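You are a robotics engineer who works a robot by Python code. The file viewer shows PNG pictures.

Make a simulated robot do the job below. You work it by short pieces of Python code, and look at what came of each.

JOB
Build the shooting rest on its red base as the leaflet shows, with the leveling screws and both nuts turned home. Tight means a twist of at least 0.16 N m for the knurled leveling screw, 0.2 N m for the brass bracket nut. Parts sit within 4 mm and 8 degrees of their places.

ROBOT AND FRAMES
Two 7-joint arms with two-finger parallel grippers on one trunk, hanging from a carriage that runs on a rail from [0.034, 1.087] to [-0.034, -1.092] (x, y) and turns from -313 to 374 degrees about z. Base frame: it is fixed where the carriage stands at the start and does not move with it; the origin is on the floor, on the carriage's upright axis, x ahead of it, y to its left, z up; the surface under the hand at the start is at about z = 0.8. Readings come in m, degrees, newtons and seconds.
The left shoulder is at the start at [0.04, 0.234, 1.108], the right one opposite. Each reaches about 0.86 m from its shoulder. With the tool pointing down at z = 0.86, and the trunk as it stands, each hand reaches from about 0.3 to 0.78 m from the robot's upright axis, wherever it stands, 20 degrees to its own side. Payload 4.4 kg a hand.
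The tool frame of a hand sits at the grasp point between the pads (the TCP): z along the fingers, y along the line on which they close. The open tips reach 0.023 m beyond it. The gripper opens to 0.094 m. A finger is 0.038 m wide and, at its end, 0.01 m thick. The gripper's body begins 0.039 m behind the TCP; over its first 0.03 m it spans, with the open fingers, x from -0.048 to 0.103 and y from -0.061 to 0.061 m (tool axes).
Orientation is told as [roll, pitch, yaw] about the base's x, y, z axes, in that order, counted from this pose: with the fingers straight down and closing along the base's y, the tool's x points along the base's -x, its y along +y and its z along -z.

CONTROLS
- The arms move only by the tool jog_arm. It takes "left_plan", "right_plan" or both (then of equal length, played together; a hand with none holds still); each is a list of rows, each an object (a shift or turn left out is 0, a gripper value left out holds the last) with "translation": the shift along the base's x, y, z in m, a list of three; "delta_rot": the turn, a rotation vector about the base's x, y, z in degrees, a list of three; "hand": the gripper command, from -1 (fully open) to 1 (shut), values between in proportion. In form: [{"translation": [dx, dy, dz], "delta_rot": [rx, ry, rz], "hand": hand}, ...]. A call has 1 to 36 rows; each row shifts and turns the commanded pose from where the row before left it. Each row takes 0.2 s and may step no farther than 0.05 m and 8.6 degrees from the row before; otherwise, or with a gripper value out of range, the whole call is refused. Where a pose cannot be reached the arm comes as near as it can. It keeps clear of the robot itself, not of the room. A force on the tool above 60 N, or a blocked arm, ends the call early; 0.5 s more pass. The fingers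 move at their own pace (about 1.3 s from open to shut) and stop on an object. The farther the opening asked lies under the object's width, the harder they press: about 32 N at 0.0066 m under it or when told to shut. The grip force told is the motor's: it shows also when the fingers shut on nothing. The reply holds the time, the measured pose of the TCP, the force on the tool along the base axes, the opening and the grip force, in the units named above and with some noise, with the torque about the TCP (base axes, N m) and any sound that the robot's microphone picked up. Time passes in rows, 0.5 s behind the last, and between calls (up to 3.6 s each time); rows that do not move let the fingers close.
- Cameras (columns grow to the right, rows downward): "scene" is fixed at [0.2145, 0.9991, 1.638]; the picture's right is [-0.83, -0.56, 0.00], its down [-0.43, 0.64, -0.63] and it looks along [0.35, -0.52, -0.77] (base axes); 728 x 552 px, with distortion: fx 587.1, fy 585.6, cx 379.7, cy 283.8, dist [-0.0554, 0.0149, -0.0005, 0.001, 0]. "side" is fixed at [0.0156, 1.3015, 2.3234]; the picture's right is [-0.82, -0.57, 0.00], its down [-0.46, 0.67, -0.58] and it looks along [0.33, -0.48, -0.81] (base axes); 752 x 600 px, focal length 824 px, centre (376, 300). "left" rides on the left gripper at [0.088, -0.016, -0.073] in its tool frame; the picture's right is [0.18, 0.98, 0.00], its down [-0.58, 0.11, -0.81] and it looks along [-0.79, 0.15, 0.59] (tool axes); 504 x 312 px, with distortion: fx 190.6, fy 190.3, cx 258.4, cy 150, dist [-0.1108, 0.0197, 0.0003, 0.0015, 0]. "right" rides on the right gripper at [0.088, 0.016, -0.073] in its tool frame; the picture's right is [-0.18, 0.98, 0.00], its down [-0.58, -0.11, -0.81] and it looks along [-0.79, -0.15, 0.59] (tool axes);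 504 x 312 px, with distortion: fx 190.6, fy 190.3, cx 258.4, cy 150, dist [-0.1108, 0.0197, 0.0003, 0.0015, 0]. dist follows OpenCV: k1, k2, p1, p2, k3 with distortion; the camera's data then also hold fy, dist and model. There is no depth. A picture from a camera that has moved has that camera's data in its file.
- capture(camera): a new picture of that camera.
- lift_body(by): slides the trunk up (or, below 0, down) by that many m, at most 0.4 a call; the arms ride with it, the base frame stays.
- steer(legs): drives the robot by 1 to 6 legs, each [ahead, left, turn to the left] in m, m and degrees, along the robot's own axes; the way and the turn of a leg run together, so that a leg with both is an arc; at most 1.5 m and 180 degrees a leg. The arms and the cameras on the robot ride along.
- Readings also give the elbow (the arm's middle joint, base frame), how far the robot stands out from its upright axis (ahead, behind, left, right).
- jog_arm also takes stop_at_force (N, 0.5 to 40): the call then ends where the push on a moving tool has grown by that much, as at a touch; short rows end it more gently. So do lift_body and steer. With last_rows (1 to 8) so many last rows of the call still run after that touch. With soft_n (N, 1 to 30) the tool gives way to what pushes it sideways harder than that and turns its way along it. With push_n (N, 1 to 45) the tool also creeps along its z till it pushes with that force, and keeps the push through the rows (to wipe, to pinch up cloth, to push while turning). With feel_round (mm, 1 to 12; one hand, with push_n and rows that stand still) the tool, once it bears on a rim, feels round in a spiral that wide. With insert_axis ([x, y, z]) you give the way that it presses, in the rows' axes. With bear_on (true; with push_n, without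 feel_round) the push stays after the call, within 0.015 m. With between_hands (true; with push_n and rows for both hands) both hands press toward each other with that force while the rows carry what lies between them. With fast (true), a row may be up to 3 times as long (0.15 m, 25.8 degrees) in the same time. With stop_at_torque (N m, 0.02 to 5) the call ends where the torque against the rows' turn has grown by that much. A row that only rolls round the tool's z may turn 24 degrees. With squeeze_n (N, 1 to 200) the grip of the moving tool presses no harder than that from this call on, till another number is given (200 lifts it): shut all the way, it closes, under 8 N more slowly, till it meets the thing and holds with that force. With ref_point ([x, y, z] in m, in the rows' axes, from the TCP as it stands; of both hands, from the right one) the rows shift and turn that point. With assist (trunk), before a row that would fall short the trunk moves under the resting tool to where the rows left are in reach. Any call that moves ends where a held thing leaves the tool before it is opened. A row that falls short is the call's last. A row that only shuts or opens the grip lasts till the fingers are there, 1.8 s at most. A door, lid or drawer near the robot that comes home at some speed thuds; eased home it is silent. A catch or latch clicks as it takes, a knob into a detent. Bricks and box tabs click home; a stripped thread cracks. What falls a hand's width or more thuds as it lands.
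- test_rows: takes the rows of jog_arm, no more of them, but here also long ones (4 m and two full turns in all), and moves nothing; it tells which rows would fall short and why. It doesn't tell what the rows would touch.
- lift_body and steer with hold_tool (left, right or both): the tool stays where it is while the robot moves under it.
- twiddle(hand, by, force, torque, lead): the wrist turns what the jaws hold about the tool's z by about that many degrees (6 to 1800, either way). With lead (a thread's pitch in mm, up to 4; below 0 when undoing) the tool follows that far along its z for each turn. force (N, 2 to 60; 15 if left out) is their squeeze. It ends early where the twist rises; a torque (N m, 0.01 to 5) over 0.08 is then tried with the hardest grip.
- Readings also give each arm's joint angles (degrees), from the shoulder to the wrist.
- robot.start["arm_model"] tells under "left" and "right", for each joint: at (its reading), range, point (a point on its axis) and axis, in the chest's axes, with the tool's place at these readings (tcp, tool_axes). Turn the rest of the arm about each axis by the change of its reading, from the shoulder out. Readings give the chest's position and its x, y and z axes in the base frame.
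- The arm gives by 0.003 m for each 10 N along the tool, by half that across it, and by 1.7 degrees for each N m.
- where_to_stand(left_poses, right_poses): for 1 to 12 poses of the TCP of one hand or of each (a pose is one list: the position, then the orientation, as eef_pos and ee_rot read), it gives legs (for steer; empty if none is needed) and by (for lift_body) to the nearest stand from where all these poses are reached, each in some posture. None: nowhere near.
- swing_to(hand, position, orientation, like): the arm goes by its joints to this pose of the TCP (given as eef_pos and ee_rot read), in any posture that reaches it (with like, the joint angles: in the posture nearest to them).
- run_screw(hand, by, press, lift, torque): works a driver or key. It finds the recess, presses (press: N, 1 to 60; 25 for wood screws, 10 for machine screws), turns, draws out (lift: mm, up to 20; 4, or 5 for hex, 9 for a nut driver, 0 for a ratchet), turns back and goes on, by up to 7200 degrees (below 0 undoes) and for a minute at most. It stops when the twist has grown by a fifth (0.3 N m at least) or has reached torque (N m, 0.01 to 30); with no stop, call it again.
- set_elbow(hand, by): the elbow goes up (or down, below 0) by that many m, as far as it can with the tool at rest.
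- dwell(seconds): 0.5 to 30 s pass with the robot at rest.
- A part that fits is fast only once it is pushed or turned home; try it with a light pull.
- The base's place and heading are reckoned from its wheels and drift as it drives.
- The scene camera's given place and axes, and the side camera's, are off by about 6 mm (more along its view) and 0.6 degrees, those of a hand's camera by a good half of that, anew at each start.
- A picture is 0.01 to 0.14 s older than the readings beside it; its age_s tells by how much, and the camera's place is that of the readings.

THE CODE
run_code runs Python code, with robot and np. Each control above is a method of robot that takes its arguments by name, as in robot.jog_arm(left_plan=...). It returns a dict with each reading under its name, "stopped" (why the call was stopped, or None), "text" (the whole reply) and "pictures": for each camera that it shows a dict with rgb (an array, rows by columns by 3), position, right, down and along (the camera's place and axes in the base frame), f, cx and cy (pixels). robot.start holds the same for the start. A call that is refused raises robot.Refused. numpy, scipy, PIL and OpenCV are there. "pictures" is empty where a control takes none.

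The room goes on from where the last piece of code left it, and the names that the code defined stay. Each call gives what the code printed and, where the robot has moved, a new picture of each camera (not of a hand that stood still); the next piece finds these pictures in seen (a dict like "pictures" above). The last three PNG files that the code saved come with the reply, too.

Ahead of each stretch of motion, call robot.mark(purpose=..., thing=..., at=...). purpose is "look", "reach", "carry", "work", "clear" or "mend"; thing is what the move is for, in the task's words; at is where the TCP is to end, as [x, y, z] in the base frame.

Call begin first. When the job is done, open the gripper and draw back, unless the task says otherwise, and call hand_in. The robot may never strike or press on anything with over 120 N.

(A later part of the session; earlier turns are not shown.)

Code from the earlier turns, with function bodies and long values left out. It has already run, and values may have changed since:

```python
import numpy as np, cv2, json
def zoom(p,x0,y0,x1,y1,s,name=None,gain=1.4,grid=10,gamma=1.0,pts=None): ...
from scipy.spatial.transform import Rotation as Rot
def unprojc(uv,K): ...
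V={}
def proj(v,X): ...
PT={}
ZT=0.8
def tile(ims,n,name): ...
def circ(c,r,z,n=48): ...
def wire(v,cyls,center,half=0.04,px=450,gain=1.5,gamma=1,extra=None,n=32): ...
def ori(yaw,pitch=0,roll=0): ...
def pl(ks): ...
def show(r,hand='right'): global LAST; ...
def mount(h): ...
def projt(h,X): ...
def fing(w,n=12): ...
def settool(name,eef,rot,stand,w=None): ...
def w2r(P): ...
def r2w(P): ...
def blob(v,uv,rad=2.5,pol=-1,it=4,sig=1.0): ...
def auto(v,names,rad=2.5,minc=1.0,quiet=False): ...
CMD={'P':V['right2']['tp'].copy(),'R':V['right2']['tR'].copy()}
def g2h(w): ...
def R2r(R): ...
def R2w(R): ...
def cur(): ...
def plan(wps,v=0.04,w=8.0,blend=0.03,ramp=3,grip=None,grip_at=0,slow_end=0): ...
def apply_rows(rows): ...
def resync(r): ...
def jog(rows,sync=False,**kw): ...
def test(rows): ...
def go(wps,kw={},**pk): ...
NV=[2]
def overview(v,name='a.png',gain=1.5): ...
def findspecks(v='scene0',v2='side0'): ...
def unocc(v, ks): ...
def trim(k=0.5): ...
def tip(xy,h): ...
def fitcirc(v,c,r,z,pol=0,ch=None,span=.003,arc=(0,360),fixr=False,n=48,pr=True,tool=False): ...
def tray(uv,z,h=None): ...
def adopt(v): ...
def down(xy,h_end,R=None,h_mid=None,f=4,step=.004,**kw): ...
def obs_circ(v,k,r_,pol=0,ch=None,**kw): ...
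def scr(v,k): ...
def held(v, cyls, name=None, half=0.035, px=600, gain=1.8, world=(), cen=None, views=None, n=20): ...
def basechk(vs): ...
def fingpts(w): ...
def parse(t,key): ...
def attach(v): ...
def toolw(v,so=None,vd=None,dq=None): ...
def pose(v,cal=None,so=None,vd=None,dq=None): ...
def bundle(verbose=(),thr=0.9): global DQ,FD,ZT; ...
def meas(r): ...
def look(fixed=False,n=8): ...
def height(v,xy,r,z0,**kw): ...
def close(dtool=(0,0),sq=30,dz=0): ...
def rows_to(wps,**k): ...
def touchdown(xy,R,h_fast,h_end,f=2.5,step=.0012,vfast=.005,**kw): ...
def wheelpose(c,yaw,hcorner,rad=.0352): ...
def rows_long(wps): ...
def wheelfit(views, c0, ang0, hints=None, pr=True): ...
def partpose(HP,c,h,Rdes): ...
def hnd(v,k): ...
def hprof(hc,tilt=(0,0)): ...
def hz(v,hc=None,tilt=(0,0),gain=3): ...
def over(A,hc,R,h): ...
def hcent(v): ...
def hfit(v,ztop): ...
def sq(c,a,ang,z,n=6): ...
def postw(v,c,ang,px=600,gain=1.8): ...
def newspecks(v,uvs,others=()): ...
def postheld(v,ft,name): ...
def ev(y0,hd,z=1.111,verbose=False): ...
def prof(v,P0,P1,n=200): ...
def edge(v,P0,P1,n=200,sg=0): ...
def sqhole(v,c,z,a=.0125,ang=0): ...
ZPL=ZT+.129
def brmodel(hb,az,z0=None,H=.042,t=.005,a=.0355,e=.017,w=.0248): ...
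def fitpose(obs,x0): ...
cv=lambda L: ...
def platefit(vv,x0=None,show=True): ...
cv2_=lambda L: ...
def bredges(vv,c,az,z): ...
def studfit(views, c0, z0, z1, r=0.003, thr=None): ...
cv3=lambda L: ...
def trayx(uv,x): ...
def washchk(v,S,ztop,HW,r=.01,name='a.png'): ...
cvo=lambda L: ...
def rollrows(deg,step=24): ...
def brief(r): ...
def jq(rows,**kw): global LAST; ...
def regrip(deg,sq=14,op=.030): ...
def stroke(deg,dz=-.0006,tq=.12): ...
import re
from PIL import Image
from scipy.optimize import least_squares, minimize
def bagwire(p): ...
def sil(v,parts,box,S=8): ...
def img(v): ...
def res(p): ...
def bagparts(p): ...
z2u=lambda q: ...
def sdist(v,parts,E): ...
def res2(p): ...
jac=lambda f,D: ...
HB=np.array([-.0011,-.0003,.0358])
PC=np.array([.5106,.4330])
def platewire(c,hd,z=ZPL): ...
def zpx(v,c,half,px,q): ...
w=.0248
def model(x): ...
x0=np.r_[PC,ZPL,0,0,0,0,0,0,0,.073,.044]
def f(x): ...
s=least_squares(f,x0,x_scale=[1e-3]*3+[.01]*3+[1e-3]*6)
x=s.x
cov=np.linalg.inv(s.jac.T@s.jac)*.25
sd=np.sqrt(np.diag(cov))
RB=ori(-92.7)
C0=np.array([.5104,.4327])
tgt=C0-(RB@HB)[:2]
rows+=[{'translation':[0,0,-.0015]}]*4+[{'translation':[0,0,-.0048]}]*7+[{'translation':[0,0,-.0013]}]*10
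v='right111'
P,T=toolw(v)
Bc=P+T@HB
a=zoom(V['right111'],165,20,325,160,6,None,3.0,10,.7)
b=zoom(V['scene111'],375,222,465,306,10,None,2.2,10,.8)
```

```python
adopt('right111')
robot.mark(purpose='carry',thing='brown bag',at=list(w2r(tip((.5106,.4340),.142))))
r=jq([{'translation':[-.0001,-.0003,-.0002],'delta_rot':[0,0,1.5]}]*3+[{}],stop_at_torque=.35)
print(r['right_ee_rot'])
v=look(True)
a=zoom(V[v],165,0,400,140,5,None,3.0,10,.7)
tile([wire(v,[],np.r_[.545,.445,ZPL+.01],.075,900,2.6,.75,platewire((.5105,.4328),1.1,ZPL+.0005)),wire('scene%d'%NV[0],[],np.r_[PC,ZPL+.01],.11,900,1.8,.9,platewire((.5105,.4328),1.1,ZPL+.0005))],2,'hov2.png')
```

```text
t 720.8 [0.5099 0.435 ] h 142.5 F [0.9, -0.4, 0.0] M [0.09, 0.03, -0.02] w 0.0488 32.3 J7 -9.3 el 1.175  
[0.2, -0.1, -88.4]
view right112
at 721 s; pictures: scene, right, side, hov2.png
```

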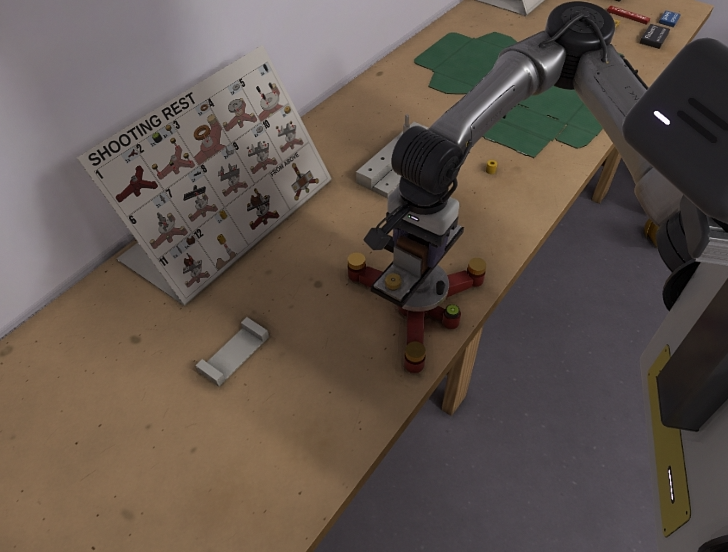

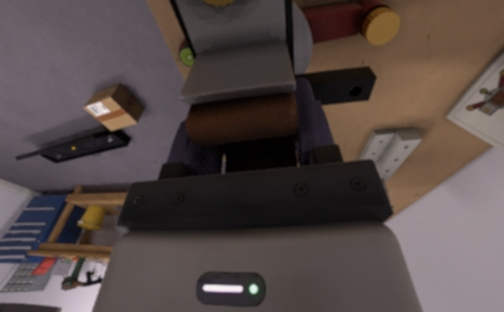

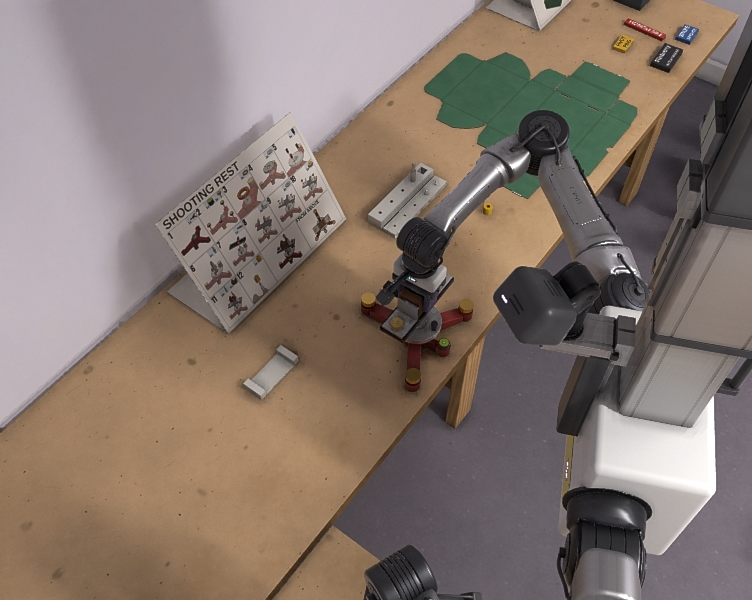

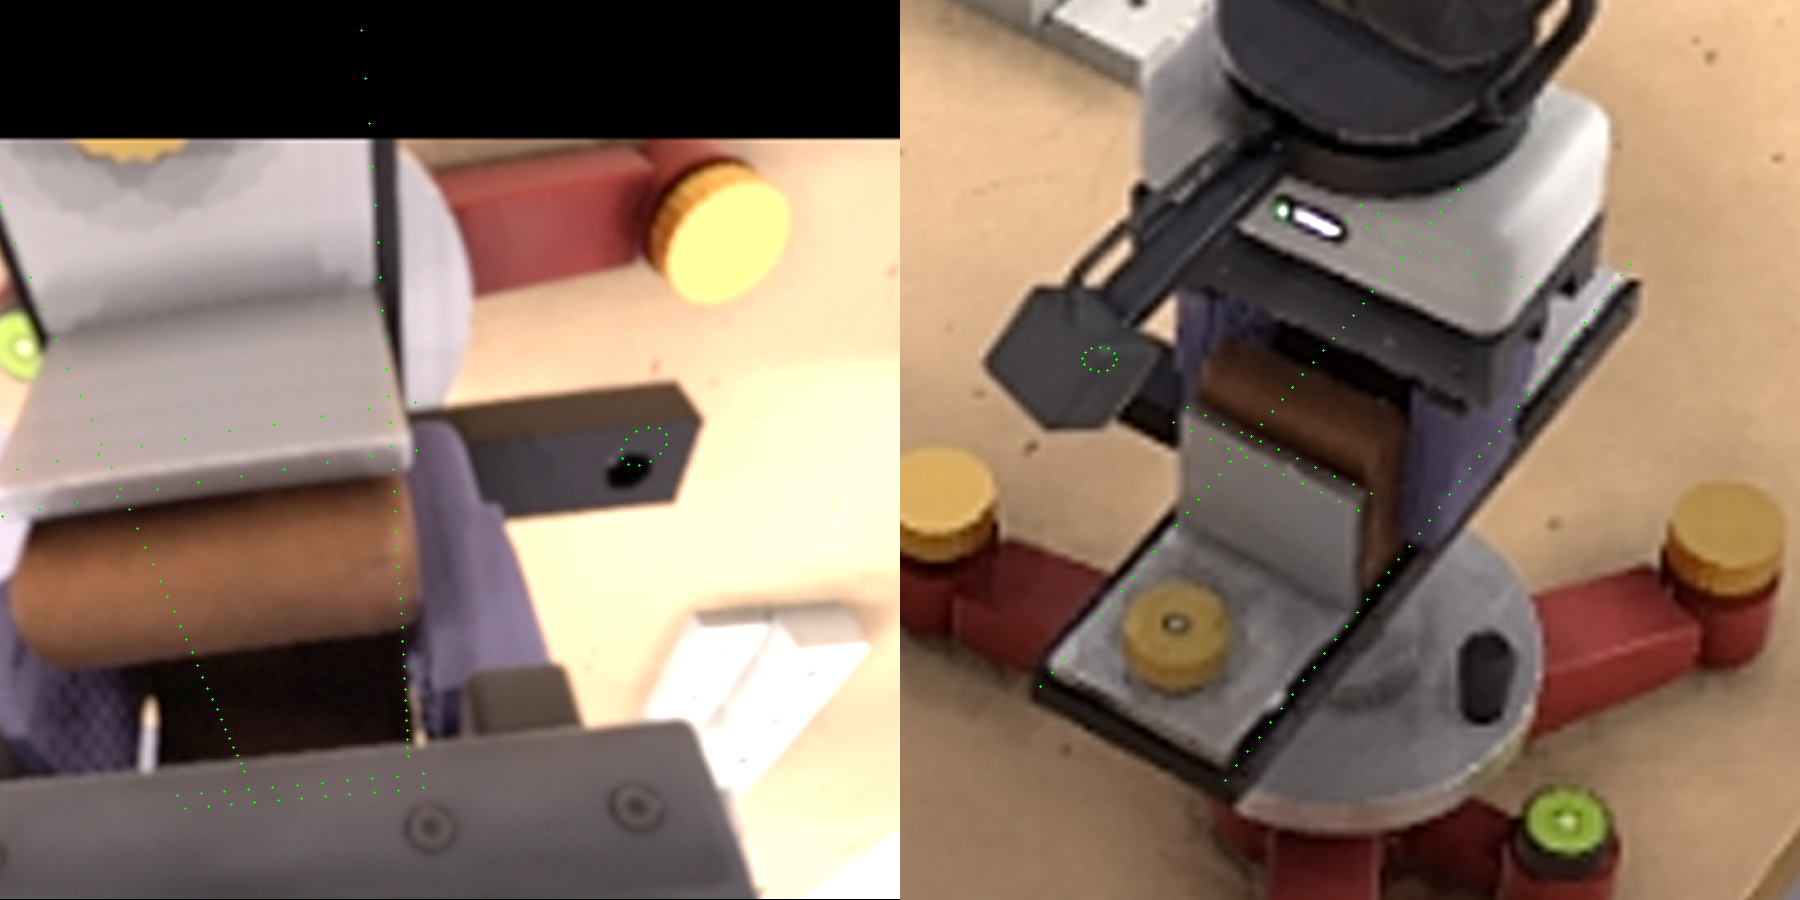

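```python
P,T=cur()
robot.mark(purpose='clear',thing='brown bag',at=list(w2r(tip(P[:2],.215))))
r=jq([{'hand':g2h(.060)}])
RT=PT['rodtop'][:2].copy(); print(RT)
robot.mark(purpose='reach',thing='stop rod',at=list(w2r(tip(RT,.042))))
RR=ori(-89)
rows=plan([(tip(P[:2],.225),T),(tip(RT+[-.03,.045],.17),RR),(tip(RT,.125),RR),(tip(RT,.064),RR)],v=.045,blend=[.028,.05,.02],grip=.032,grip_at=.3,slow_end=2)
print(len(rows)); test(rows)
r=jog(rows); print(re.findall(r'right_elbow[^\n]*',r['text']))
v=look(True)
```

```text
t 721.6 [0.51  0.435] h 142.0 F [0.2, 0.7, 0.8] M [-0.02, 0.01, 0.01] w 0.0598 0.0 J7 -9.4 el 1.176  
[0.7625295  0.06522703]
17
test: 17 every row is in reach
time_s: 725.5 | eef_pos: [0.7615, 0.0661, 0.8859] | ee_rot: [-0.1, -0.1, -88.7] | contact_force: [-0.4, 0.6, 1.0] | moment: [0.02, 0.03, -0.01] | gripper_width: 0.032 | finger_force: 0.1 | joint angles: [94.4, 64.3, -115.6, 38.8, -71.8, 78.2, -96.1] | right joints allow a turn about the tool's z of: [270.0, -70.0] | robot x, y, heading: [0.0159, 0.5497, 23.0] | chest position: [0.0172, 0.5499, 1.1055]
   meas-cmd mm [-0.6  0.6 -0.5] deg [-0.15  0.09  0.29] world [0.7619 0.0659 0.8856] tip h 63.5
['right_elbow: [0.4454, 0.1223, 1.1068]']
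view right113
at 725 s; pictures: scene, right, side
```

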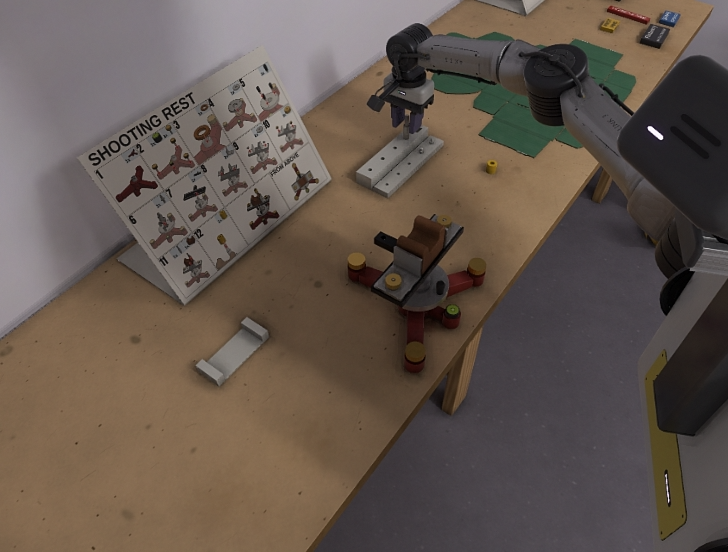

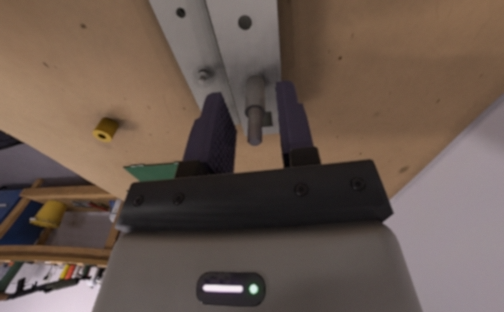

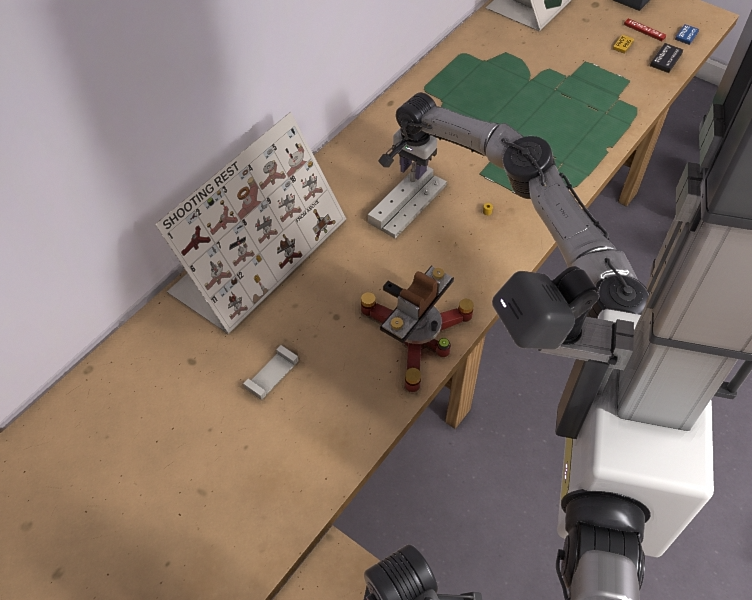

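```python
v='right113'
vis=[]
for n in PT:
    u=proj(v,PT[n]); C_,R_=pose(v)
    if ((PT[n]-C_)@R_)[2]>0.03 and 5<u[0]<499 and 5<u[1]<165: vis.append((n,u.round(0).astype(int).tolist()))
print(vis)
cyl=[(RT,.006,ZT+.032,ZT+.066),(RT,.004,None,ZT+.090)]
tile([wire(v,cyl,np.r_[RT,ZT+.06],.035,800,2.0,.9),wire('scene113',[],np.r_[PC,ZPL+.01],.115,1000,2.0,.9,platewire((.5105,.4328),1.1,ZPL+.0005))[100:900]],2,'x.png') if False else None
a=wire(v,cyl,np.r_[RT,ZT+.06],.035,800,2.0,.9); b=wire('scene113',[],np.r_[PC,ZPL+.01],.115,1000,2.0,.9,platewire((.5105,.4328),1.1,ZPL+.0005))[100:900]
Image.fromarray(np.hstack([a,b])).save('x.png')
```

```text
[('S1', [128, 143]), ('c1', [200, 160]), ('h3', [244, 21]), ('l3', [179, 11]), ('rodtop', [254, 139]), ('rsq', [261, 119]), ('sleeve', [101, 135]), ('t1', [82, 24]), ('t2', [44, 63]), ('t5', [285, 148]), ('w1', [72, 132]), ('w2', [17, 127]), ('wc', [56, 140]), ('t20', [360, 153]), ('t21', [320, 159]), ('t22', [438, 100]), ('t25', [224, 163]), ('t26', [226, 140]), ('t27', [126, 150]), ('w3', [74, 157]), ('t200', [339, 56]), ('t204', [148, 106]), ('t205', [183, 107]), ('t206', [149, 134])]
at 725 s; pictures: x.png
```

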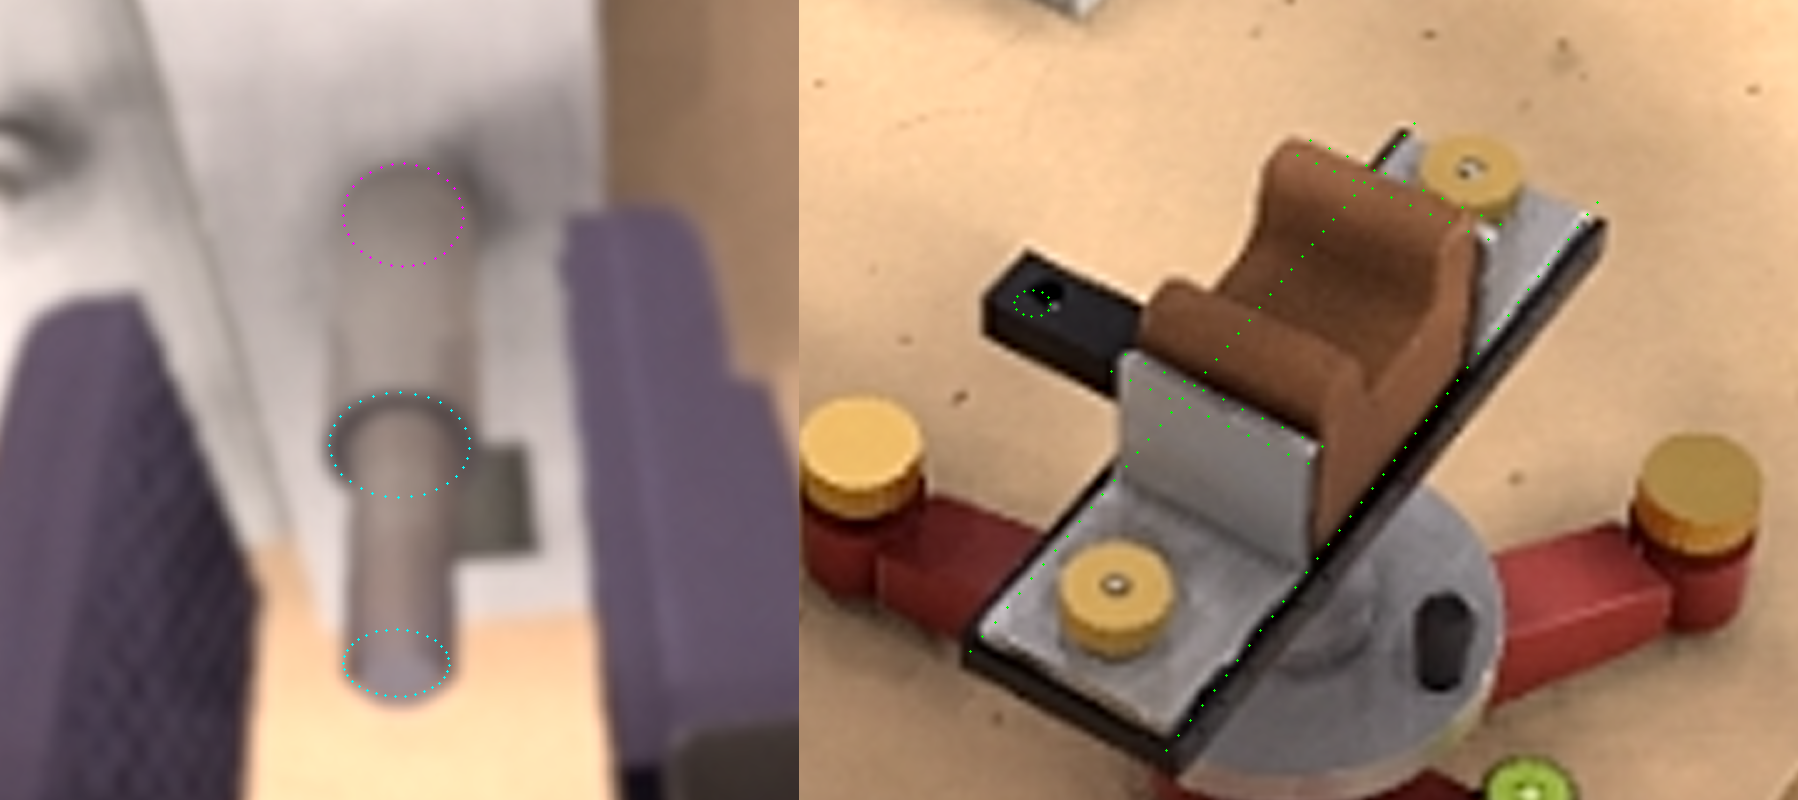

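```python
auto(v,['h3','l3','t1','t2','t22','t200','t204','t205','t206','t20','t21'])
bundle([v])
P,T=toolw(v); print(P)
a=zoom(V[v],235,65,280,152,10,None,2.2,5,.9)
b=zoom(V['scene113'],368,208,470,295,8,None,2.4,10,.8); c_=zoom(V['side113'],378,260,455,335,9,None,2.0,10,.8)
H_=870
pad=lambda im:np.pad(im,((0,max(0,H_-im.shape[0])),(0,0),(0,0)))[:H_]
Image.fromarray(np.hstack([pad(a),pad(b)])).save('x.png'); Image.fromarray(c_).save('y.png')
```

```text
right113 h3(32.0,0.6) l3(33.4,1.1) t1(11.4,1.7) t2(6.3,0.8) t22(4.3,1.1) t200(9.1,1.7) t204(3.5,0.8) t205(4.1,0.8) t206(2.7,0.7) t20(4.2,0.5)
ZT 0.7992 cost 546.7 camR [3.1 2.9 1.7] [-0.02  0.2   0.19] DQ [-0.02 -0.01 -0.03 -0.02  0.02 -0.04  0.04]
stand [-0.  -0.6] 0.04 last view d right113 [-0.2  0.5 -0.1] [ 0.09 -0.06 -0.  ]
[0.76199988 0.06538956 0.8853481 ]
at 725 s; pictures: x.png, y.png
```

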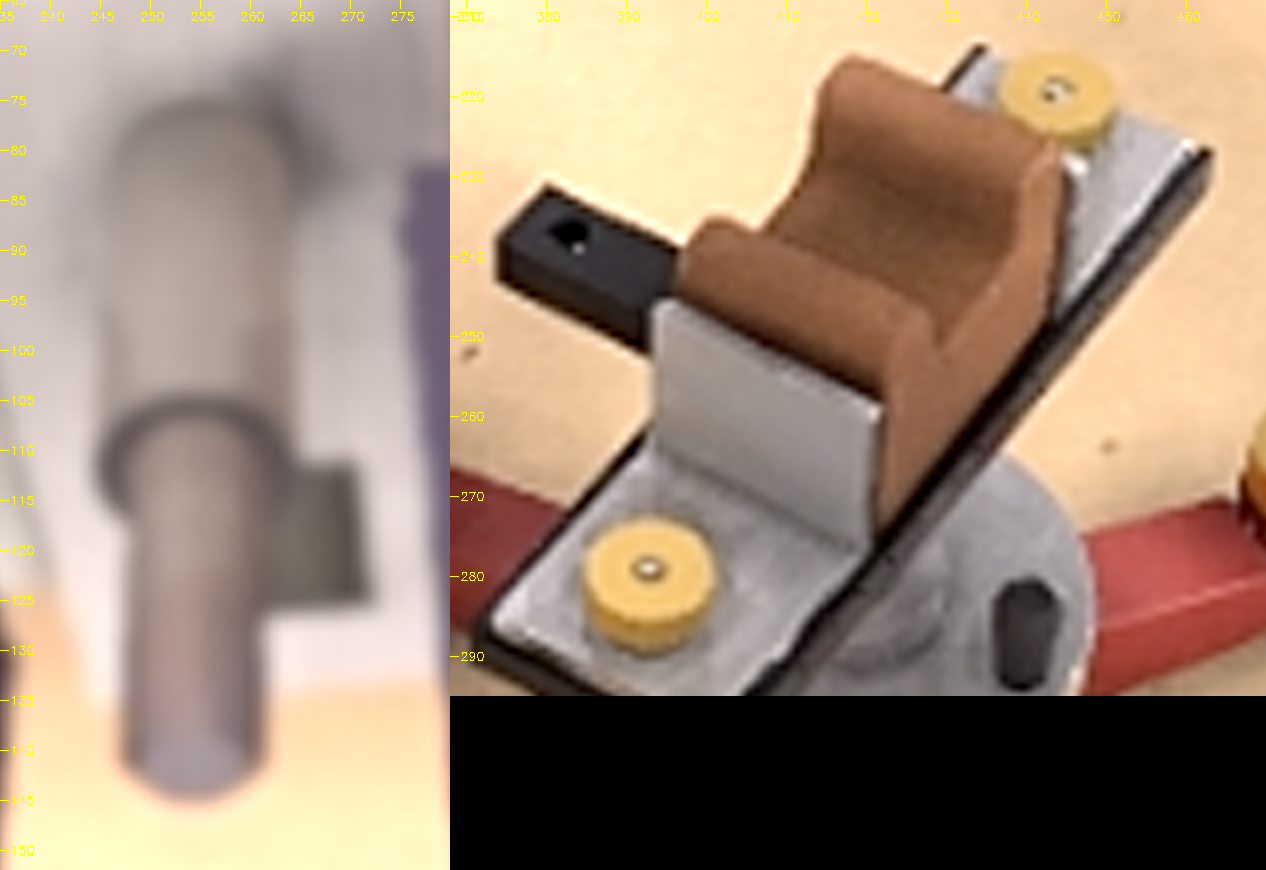

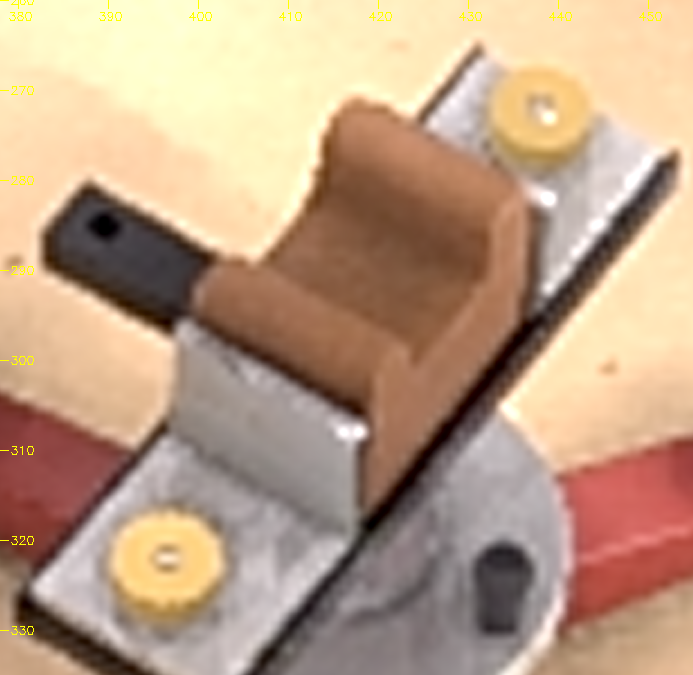

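```python
def onz(v,uv,z):
    C_,R_=pose(v); d=unprojc(np.array(uv,float),V[v]['K'])@R_.T; return C_+d*(z-C_[2])/d[2]
def tri(obs,X0):
    s=least_squares(lambda X:np.concatenate([proj(vv,X)-np.array(u_) for vv,u_ in obs]),X0); return s.x,s.fun.round(1)
u112=zpx('right112',np.r_[.545,.445,ZPL+.01],.075,900,(629,470))
X,f_=tri([('scene113',(382.5,236.75)),('side113',(389.06,284.5)),('right112',u112)],np.r_[.583,.433,ZPL]); print('tab',X.round(4),(X[2]-ZT)*1e3,f_); TH=X
for nm,a,b in(('L',(392.25,278.6),(395.9,321.5)),('R',(443.25,219.0),(437.6,271.4))):
    print(nm,onz('scene113',a,ZPL+.0185).round(4),onz('side113',b,ZPL+.0185).round(4),tri([('scene113',a),('side113',b)],np.r_[PC,ZPL]))
for h in(.090,.091,.092): print('top',h,onz('right113',(254.2,140.2),ZT+h).round(4))
for h in(.065,.066,.067): print('sh',h,onz('right113',(254.2,111.2),ZT+h).round(4))
print('bot near',onz('right113',(255,75),ZT+.032).round(4), 'dia',np.linalg.norm(onz('right113',(244.4,111.8),ZT+.066)-onz('right113',(264,110.6),ZT+.066)),np.linalg.norm(onz('right113',(246.8,140.6),ZT+.091)-onz('right113',(261.7,139.8),ZT+.091)))
print(PT['rodtop'],(PT['rodtop'][2]-ZT),PT['sleeve'])
```

```text
tab [0.5844 0.4255 0.9239] 124.7156435693475 [ 0.8  0.4  1.   0.2  0.7 -0.1]
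L [0.5129 0.5089 0.9465] [0.5129 0.5093 0.9465] (array([0.51184181, 0.51079755, 0.94914825]), array([-0.1, -0. ,  0.1,  0. ]))
R [0.5133 0.3526 0.9465] [0.5131 0.3527 0.9465] (array([0.51293524, 0.35323636, 0.94721597]), array([ 0.,  0., -0., -0.]))
top 0.09 [0.7625 0.0654 0.8892]
top 0.091 [0.7627 0.0666 0.8902]
top 0.092 [0.7629 0.0678 0.8912]
sh 0.065 [0.7622 0.0653 0.8642]
sh 0.066 [0.7624 0.0662 0.8652]
sh 0.067 [0.7626 0.0671 0.8662]
bot near [0.7636 0.0717 0.8312] dia 0.012949264076757375 0.008615029103905204
[0.7624985  0.06522569 0.88873396] 0.08952179617759903 [0.5676876  0.02327043 0.82100405]
at 725 s; pictures: none, as the robot has not moved
```

```python
a=zoom(V['right111'],290,55,385,110,9,None,4.0,10,.7); b=zoom(V['right112'],290,58,385,113,9,None,4.0,10,.7)
Image.fromarray(np.hstack([a,b])).save('x.png')
```

```text
at 725 s; pictures: x.png
```

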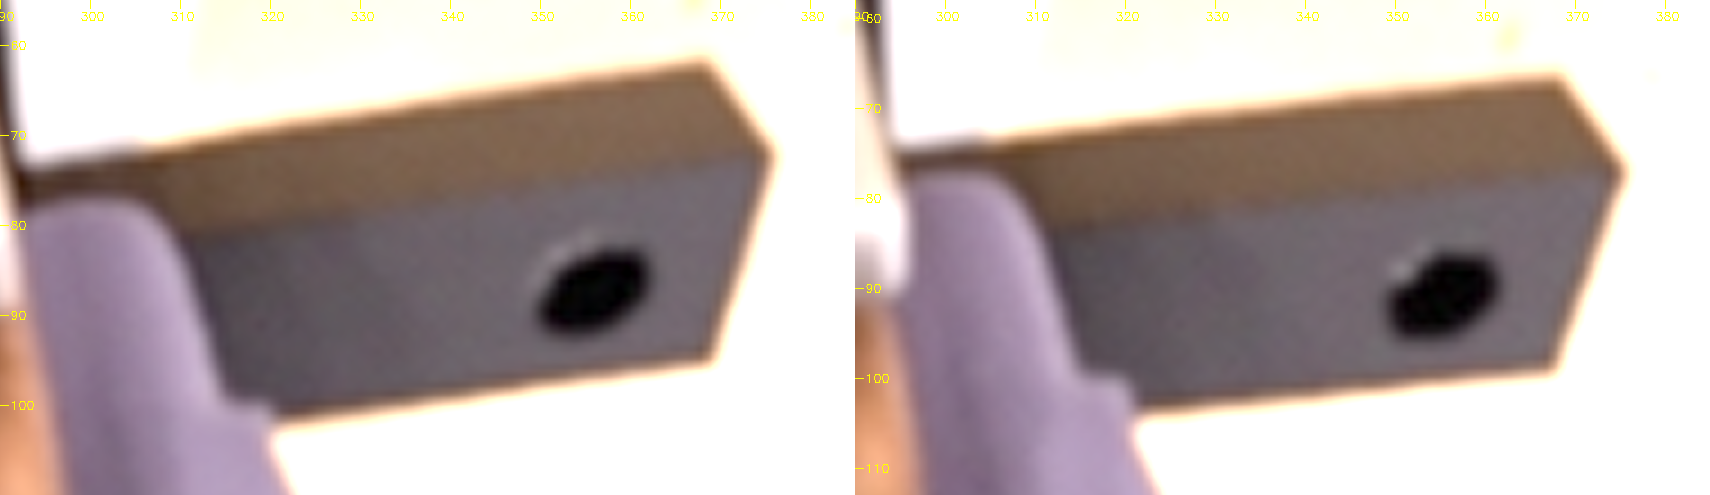

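```python
for nm,o in dict(hole=[(334.3,52.3),(355.3,86.3),(383.4,235.7)],near=[(349.4,40.6),(375.7,71.7),(374.2,236.7)],far=[(345.7,61.3),(368.7,94.7),(380.8,229.8)],bot=[(345.1,34.8),(368.2,61.4),(374.2,241.7)]).items():
    X,f_=tri(list(zip(['right110','right111','scene110'],o)),np.r_[.583,.433,ZPL]); print(nm,X[:2].round(4),round((X[2]-ZT)*1e3,1),f_)
for nm,o in dict(hole=[(354.6,89.8),(382.6,236.9)],near=[(375.3,76.7),(373.4,237.5)],far=[(367.4,98.9),(379.6,230.6)],bot=[(367.8,65.8),(373.4,242.3)]).items():
    X,f_=tri(list(zip(['right112','scene113'],o)),np.r_[.583,.433,ZPL]); print(nm,X[:2].round(4),round((X[2]-ZT)*1e3,1),f_, 'on128', onz('right112',o[0],ZT+.128).round(4),onz('scene113',o[1],ZT+.128).round(4))
```

```text
hole [0.5792 0.4331] 136.1 [ 0.1 -0.1  0.1  0.3  0.1  0.7]
near [0.5909 0.4415] 135.3 [ 0.2 -0.1  0.   0.   0.5  0.2]
far [0.5913 0.4216] 133.4 [-0.2  0.1  0.4  0.1  0.4  0.7]
bot [0.5915 0.4408] 121.9 [ 0.1 -0.1  0.2  0.1  0.4  0.4]
hole [0.5362 0.502 ] 219.0 [ 0.   0.  -0.1  0.1] on128 [0.5817 0.4286 0.9272] [0.584  0.4282 0.9272]
near [0.6033 0.4268] 112.7 [0.2 0.2 0.1 0.6] on128 [0.5938 0.4381 0.9272] [0.5959 0.438  0.9272]
far [0.6082 0.398 ] 104.3 [ 0.3 -0.3  0.9 -0.2] on128 [0.5936 0.4189 0.9272] [0.5963 0.4188 0.9272]
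bot [0.5928 0.4396] 116.8 [0.6 0.2 1.  1.2] on128 [0.5863 0.447  0.9272] [0.5897 0.447  0.9272]
at 725 s; pictures: none, as the robot has not moved
```

```python
adopt('right113')
RT=np.array([.7626,.0656]); TH=np.array([.5812,.4325])
tg=RT-(RR@np.array([0,-.0003,0]))[:2]
rows=plan([(tip(tg,.042),RR)],v=.009,ramp=2,grip=.024)
r=jog(rows,stop_at_force=4)
v=look()
auto(v,['h3','l3','t1','t2','t22','t200','t204','t205','t206','t20','t21'])
bundle([v]); P,T=toolw(v); print(P,((np.r_[RT,ZT+.032]-P)@T*1e3).round(1))
tile([wire(v,[(RT,.00625,ZT+.032,ZT+.0653),(RT,.004,None,ZT+.090)],np.r_[RT,ZT+.06],.04,800,2.2,.9)],1,'x.png')
```

```text
time_s: 726.8 | eef_pos: [0.762, 0.0656, 0.8659] | ee_rot: [-0.1, -0.1, -89.5] | contact_force: [-0.4, 1.2, -0.1] | moment: [0.01, -0.01, -0.01] | gripper_width: 0.0239 | finger_force: 0.0 | joint angles: [90.9, 63.2, -114.9, 36.5, -70.1, 76.4, -96.9] | right joints allow a turn about the tool's z of: [270.0, -70.0] | robot x, y, heading: [0.0159, 0.5497, 23.0] | chest position: [0.0173, 0.55, 1.1055]
   meas-cmd mm [-0.5 -0.2  1.5] deg [-0.13  0.09 -0.51] world [0.7624 0.0654 0.8657] tip h 43.5
view right114
right114 h3(31.7,0.2) l3(34.5,0.5) t1(12.0,0.9) t2(6.3,1.2) t22(4.4,0.4) t200(9.4,0.2) t204(3.8,0.5) t205(4.5,0.4) t206(3.0,0.8)
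ZT 0.7992 cost 550.1 camR [3.1 2.9 1.7] [-0.02  0.2   0.19] DQ [-0.02 -0.01 -0.04 -0.03  0.01 -0.05  0.04]
stand [ 0.  -0.7] 0.05 last view d right114 [ 0.  -0.1  0.1] [-0.07  0.01  0.13]
[0.76286945 0.06474508 0.86526543] [ 1.  -0.2 34.1]
at 727 s; pictures: scene, right, side, x.png
```

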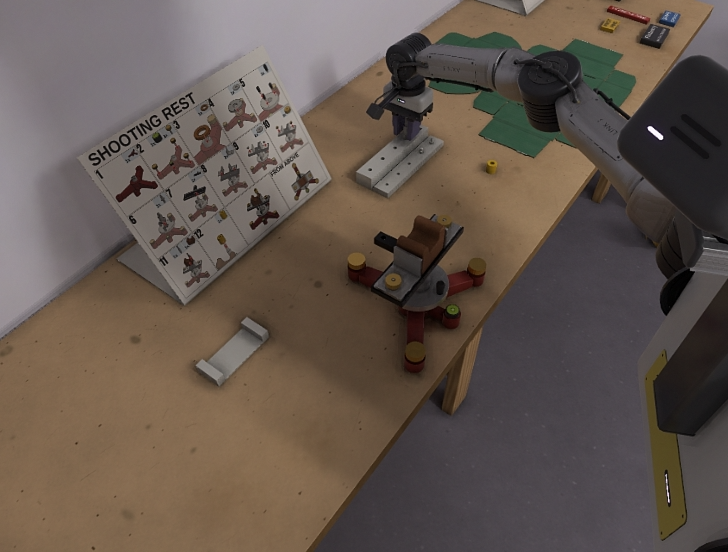

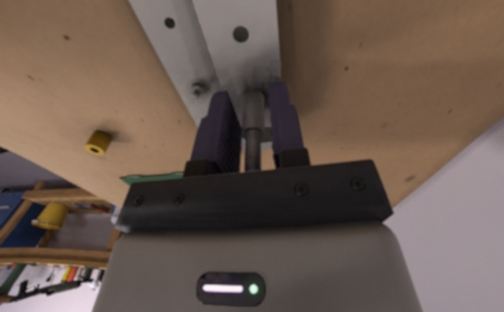

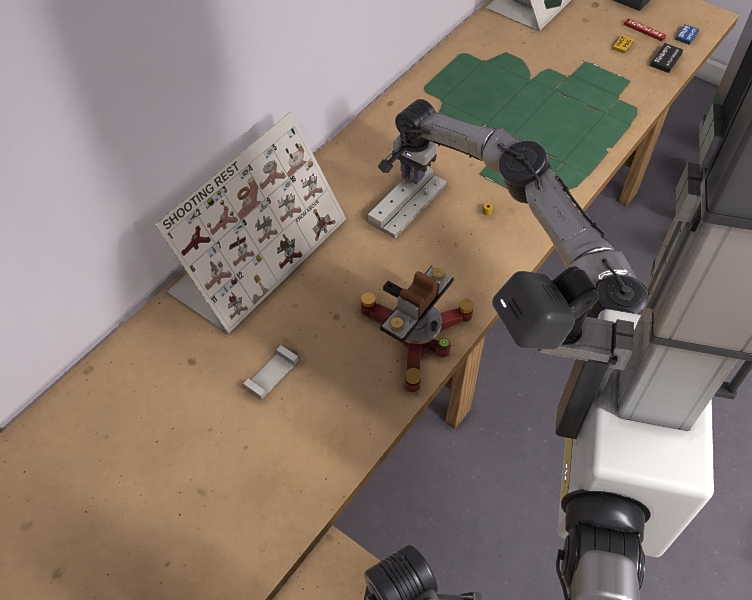

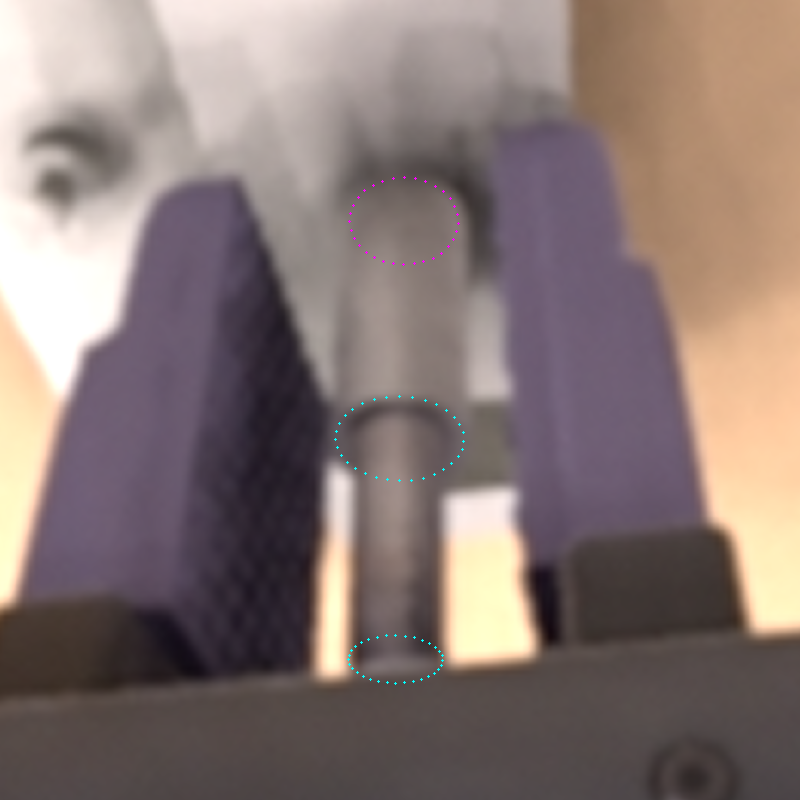

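```python
adopt('right114')
r=close(sq=25)
v=look(); 
P,T=cur(); HR=np.array([.0010,-.0003,.0341])
RP=ori(-178)
tg=TH-(RP@HR)[:2]
robot.mark(purpose='carry',thing='stop rod',at=list(w2r(tip(tg,.144))))
rows=[{'translation':[0,0,.006]},{'translation':[0,0,.012]}]
r0=dict(CMD); 
import copy
sv=copy.deepcopy(CMD); apply_rows(rows); P1,T1=cur()
rows2=plan([(tip(P1[:2],.115),T1),(tip(tg+[.04,-.08],.205),ori(-160)),(tip(tg,.203),RP),(tip(tg,.178),RP)],v=.042,ramp=2,blend=[.025,.05,.018],slow_end=3)
CMD.update(sv); rows=rows+rows2
print(len(rows)); test(rows)
r=jog(rows); print(re.findall(r'right_elbow[^\n]*',r['text']))
v=look(True)
```

```text
time_s: 727.8 | eef_pos: [0.7624, 0.066, 0.866] | ee_rot: [-0.2, -0.1, -89.5] | contact_force: [-1.2, 0.2, 0.9] | mean force: [-0.81, 0.05, 0.5] | moment: [0.01, 0.0, 0.01] | gripper_width: 0.0131 | finger_force: 21.3 | joint angles: [90.8, 63.0, -114.9, 36.2, -70.1, 76.5, -97.0] | right joints allow a turn about the tool's z of: [270.0, -70.0] | robot x, y, heading: [0.0159, 0.5497, 23.0] | chest position: [0.0172, 0.5499, 1.1055]
   meas-cmd mm [-0.   1.1  0.5] deg [ 0.06  0.09 -0.23] world [0.7628 0.0658 0.8658] tip h 43.6
view right115
18
test: 18 every row is in reach
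time_s: 731.8 | eef_pos: [0.5801, 0.4328, 0.9986] | ee_rot: [-0.2, 0.3, -178.0] | contact_force: [-0.1, 0.6, -1.0] | moment: [-0.01, 0.01, -0.01] | gripper_width: 0.0128 | finger_force: 20.2 | joint angles: [116.7, 60.6, -115.1, 111.8, -78.9, 83.9, 68.7] | right joints allow a turn about the tool's z of: [100.0, -240.0] | robot x, y, heading: [0.0159, 0.5496, 23.0] | chest position: [0.0164, 0.551, 1.1081]
   meas-cmd mm [ 0.1  0.5 -1.9] deg [ 0.22 -0.26 -0.02] world [0.5803 0.4326 0.9982] tip h 176.1
['right_elbow: [0.4449, 0.1366, 1.1895]']
view right116
at 732 s; pictures: scene, right, side
```

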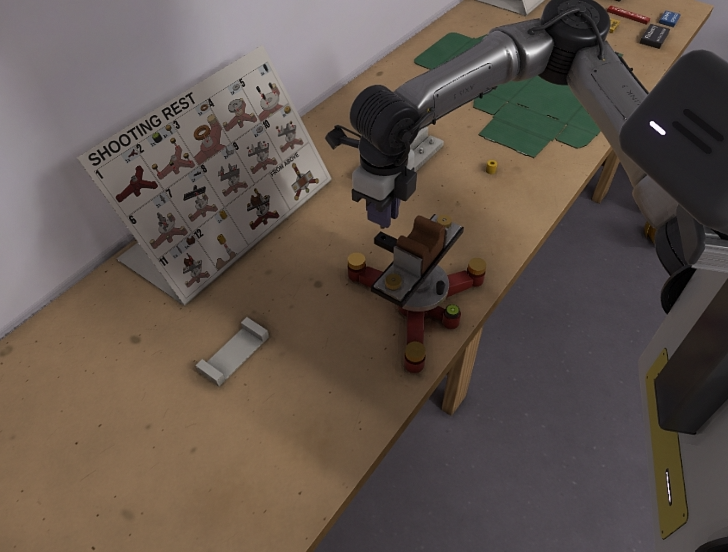

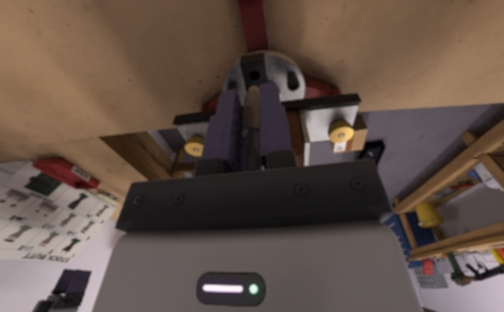

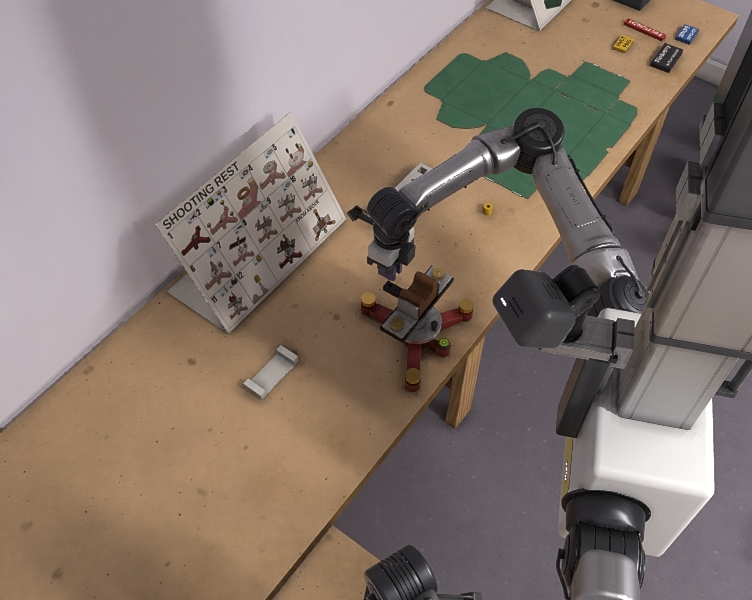

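```python
v='right116'
vis=[]
for n in PT:
    u=proj(v,PT[n]); C_,R_=pose(v)
    if ((PT[n]-C_)@R_)[2]>0.03 and 5<u[0]<499 and 5<u[1]<130 and (n[0]=='t' or n in('level2','headL','headR')): vis.append((n,u.round(0).astype(int).tolist()))
print(vis)
P,T=toolw(v)
tp=lambda c,r,z:proj(v,(circ(c,r,z,24))@T.T+P)
pts=[((255,0,255),tp(HR[:2],.0065,.0341)),((0,255,0),tp(HR[:2],.004,.0341+.012)),((0,255,255),tp(HR[:2],.0065,.0008)),((255,255,0),proj(v,circ(TH,.0043,ZT+.133,24)))]
a=zoom(V[v],228,48,284,138,10,None,3.5,5,.75,pts)
b=zoom(V['scene116'],364,205,400,255,18,None,2.6,5,.75); c_=zoom(V['side116'],376,262,406,300,20,None,2.2,5,.75)
pad=lambda im:np.pad(im,((0,max(0,900-im.shape[0])),(0,0),(0,0)))[:900]
Image.fromarray(np.hstack([pad(a),pad(b),pad(c_)])[:,:1800]).save('x.png')
```

```text
[('t10', [129, 80]), ('t11', [142, 114]), ('t12', [88, 118]), ('t13', [182, 80]), ('t8', [217, 76]), ('t9', [199, 81]), ('t30', [436, 65]), ('t34', [344, 6]), ('t37', [375, 86]), ('t39', [327, 18]), ('t51', [86, 7]), ('t58', [67, 24]), ('t61', [29, 10]), ('t62', [193, 114]), ('t65', [90, 75]), ('t66', [144, 111]), ('t70', [43, 66]), ('t74', [131, 120]), ('t75', [11, 80]), ('t76', [44, 100]), ('t77', [54, 110]), ('t78', [9, 99]), ('level2', [269, 119]), ('headL', [206, 126]), ('headR', [336, 110])]
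at 732 s; pictures: x.png
```

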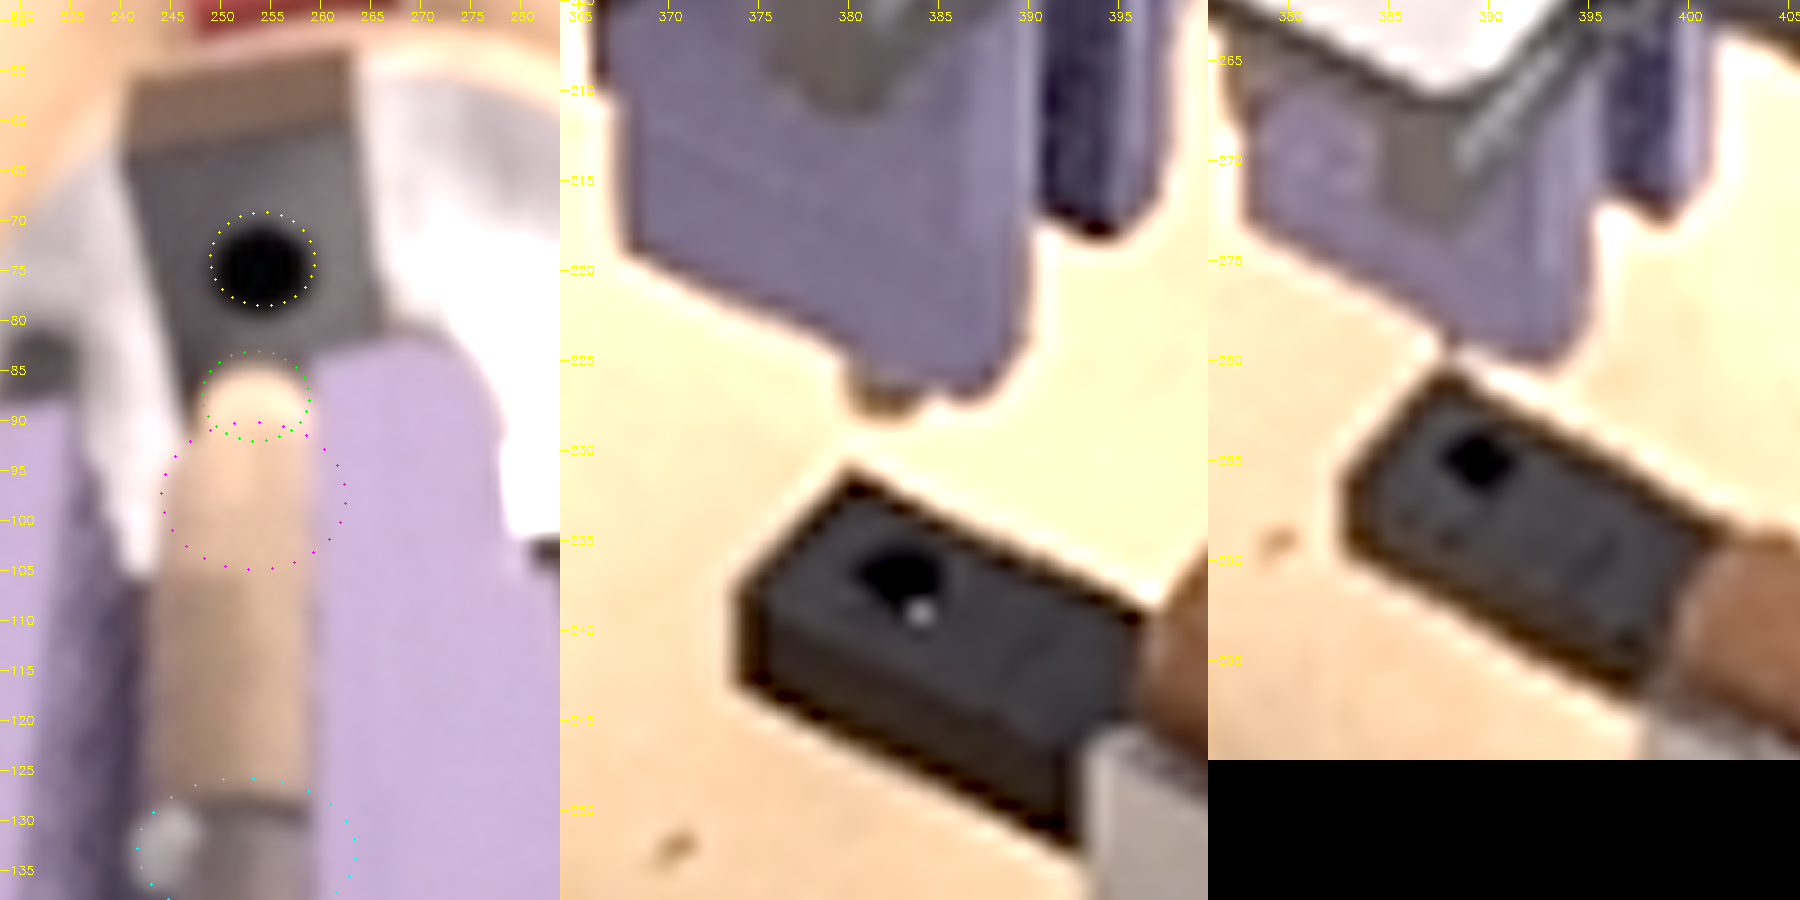

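```python
auto(v,['t10','t11','t12','t13','t8','t9','t51','t58','t61','t65','t66','t70','t34','t39'])
bundle([v]); P,T=toolw(v)
X,f_=tri([('right116',(253.9,74.5)),('scene116',(382.7,237.1)),('side116',(389.1,284.8))],np.r_[.581,.433,ZT+.133]); print('hole',X.round(4),(X[2]-ZT)*1e3,f_); TH3=X
Xt=P+T@np.r_[HR[:2],.0341+.0105]; print('tip',Xt.round(4),(Xt[2]-ZT)*1e3,proj('scene116',Xt),proj('right116',Xt),proj('right116',Xt+T@[.0035,0,0]))
Xs=P+T@np.r_[HR[0]+.0065,HR[1],.0008]; print(proj('right116',Xs))
a=zoom(V['right115'],228,60,284,150,10,None,3.0,5,.75,pts[:3]); b=zoom(V['right116'],228,60,284,150,10,None,3.0,5,.75,pts[:3])
Image.fromarray(np.hstack([a,b])).save('x.png')
for nm,o in dict(L=[(194,148.5),(392.25,278.6)],R=[(341.5,133.5),(443.25,219.0)]).items():
    X,f_=tri(list(zip(['right116','scene116'],o)),np.r_[.51,.433,ZPL]); print(nm,X[:2].round(4),round((X[2]-ZT)*1e3,1),f_)
```

```text
right116 t10(4.3,0.3) t11(2.0,0.1) t12(3.3,0.5) t13(2.2,0.3) t8(4.4,0.2) t9(3.4,0.3) t58(2.3,0.8) t65(1.8,0.5) t70(1.2,0.8) t34(1.7,0.2) t39(3.1,0.2)
ZT 0.7992 cost 553.4 camR [3.1 2.9 1.7] [-0.02  0.2   0.19] DQ [-0.02 -0.02 -0.04 -0.03  0.01 -0.05  0.04]
stand [-0.  -0.7] 0.05 last view d right116 [ 0.1 -0.1  0.5] [ 0.01 -0.01 -0.07]
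hole [0.5811 0.4328 0.933 ] 133.83732492241617 [-0.1 -0.1 -0.1 -0.3  0.4  0.3]
tip [0.5824 0.4325 0.9547] 155.53502205343716 [382.18007585 227.10417777] [253.52043311  88.87196918] [252.54153243  84.93278918]
[250.27842742 125.88642899]
L [0.5122 0.5113] 149.8 [ 0.3  0.2 -0.4  0.2]
R [0.5126 0.3543] 148.9 [ 0.1  0.  -0.1  0.1]
at 732 s; pictures: x.png
```

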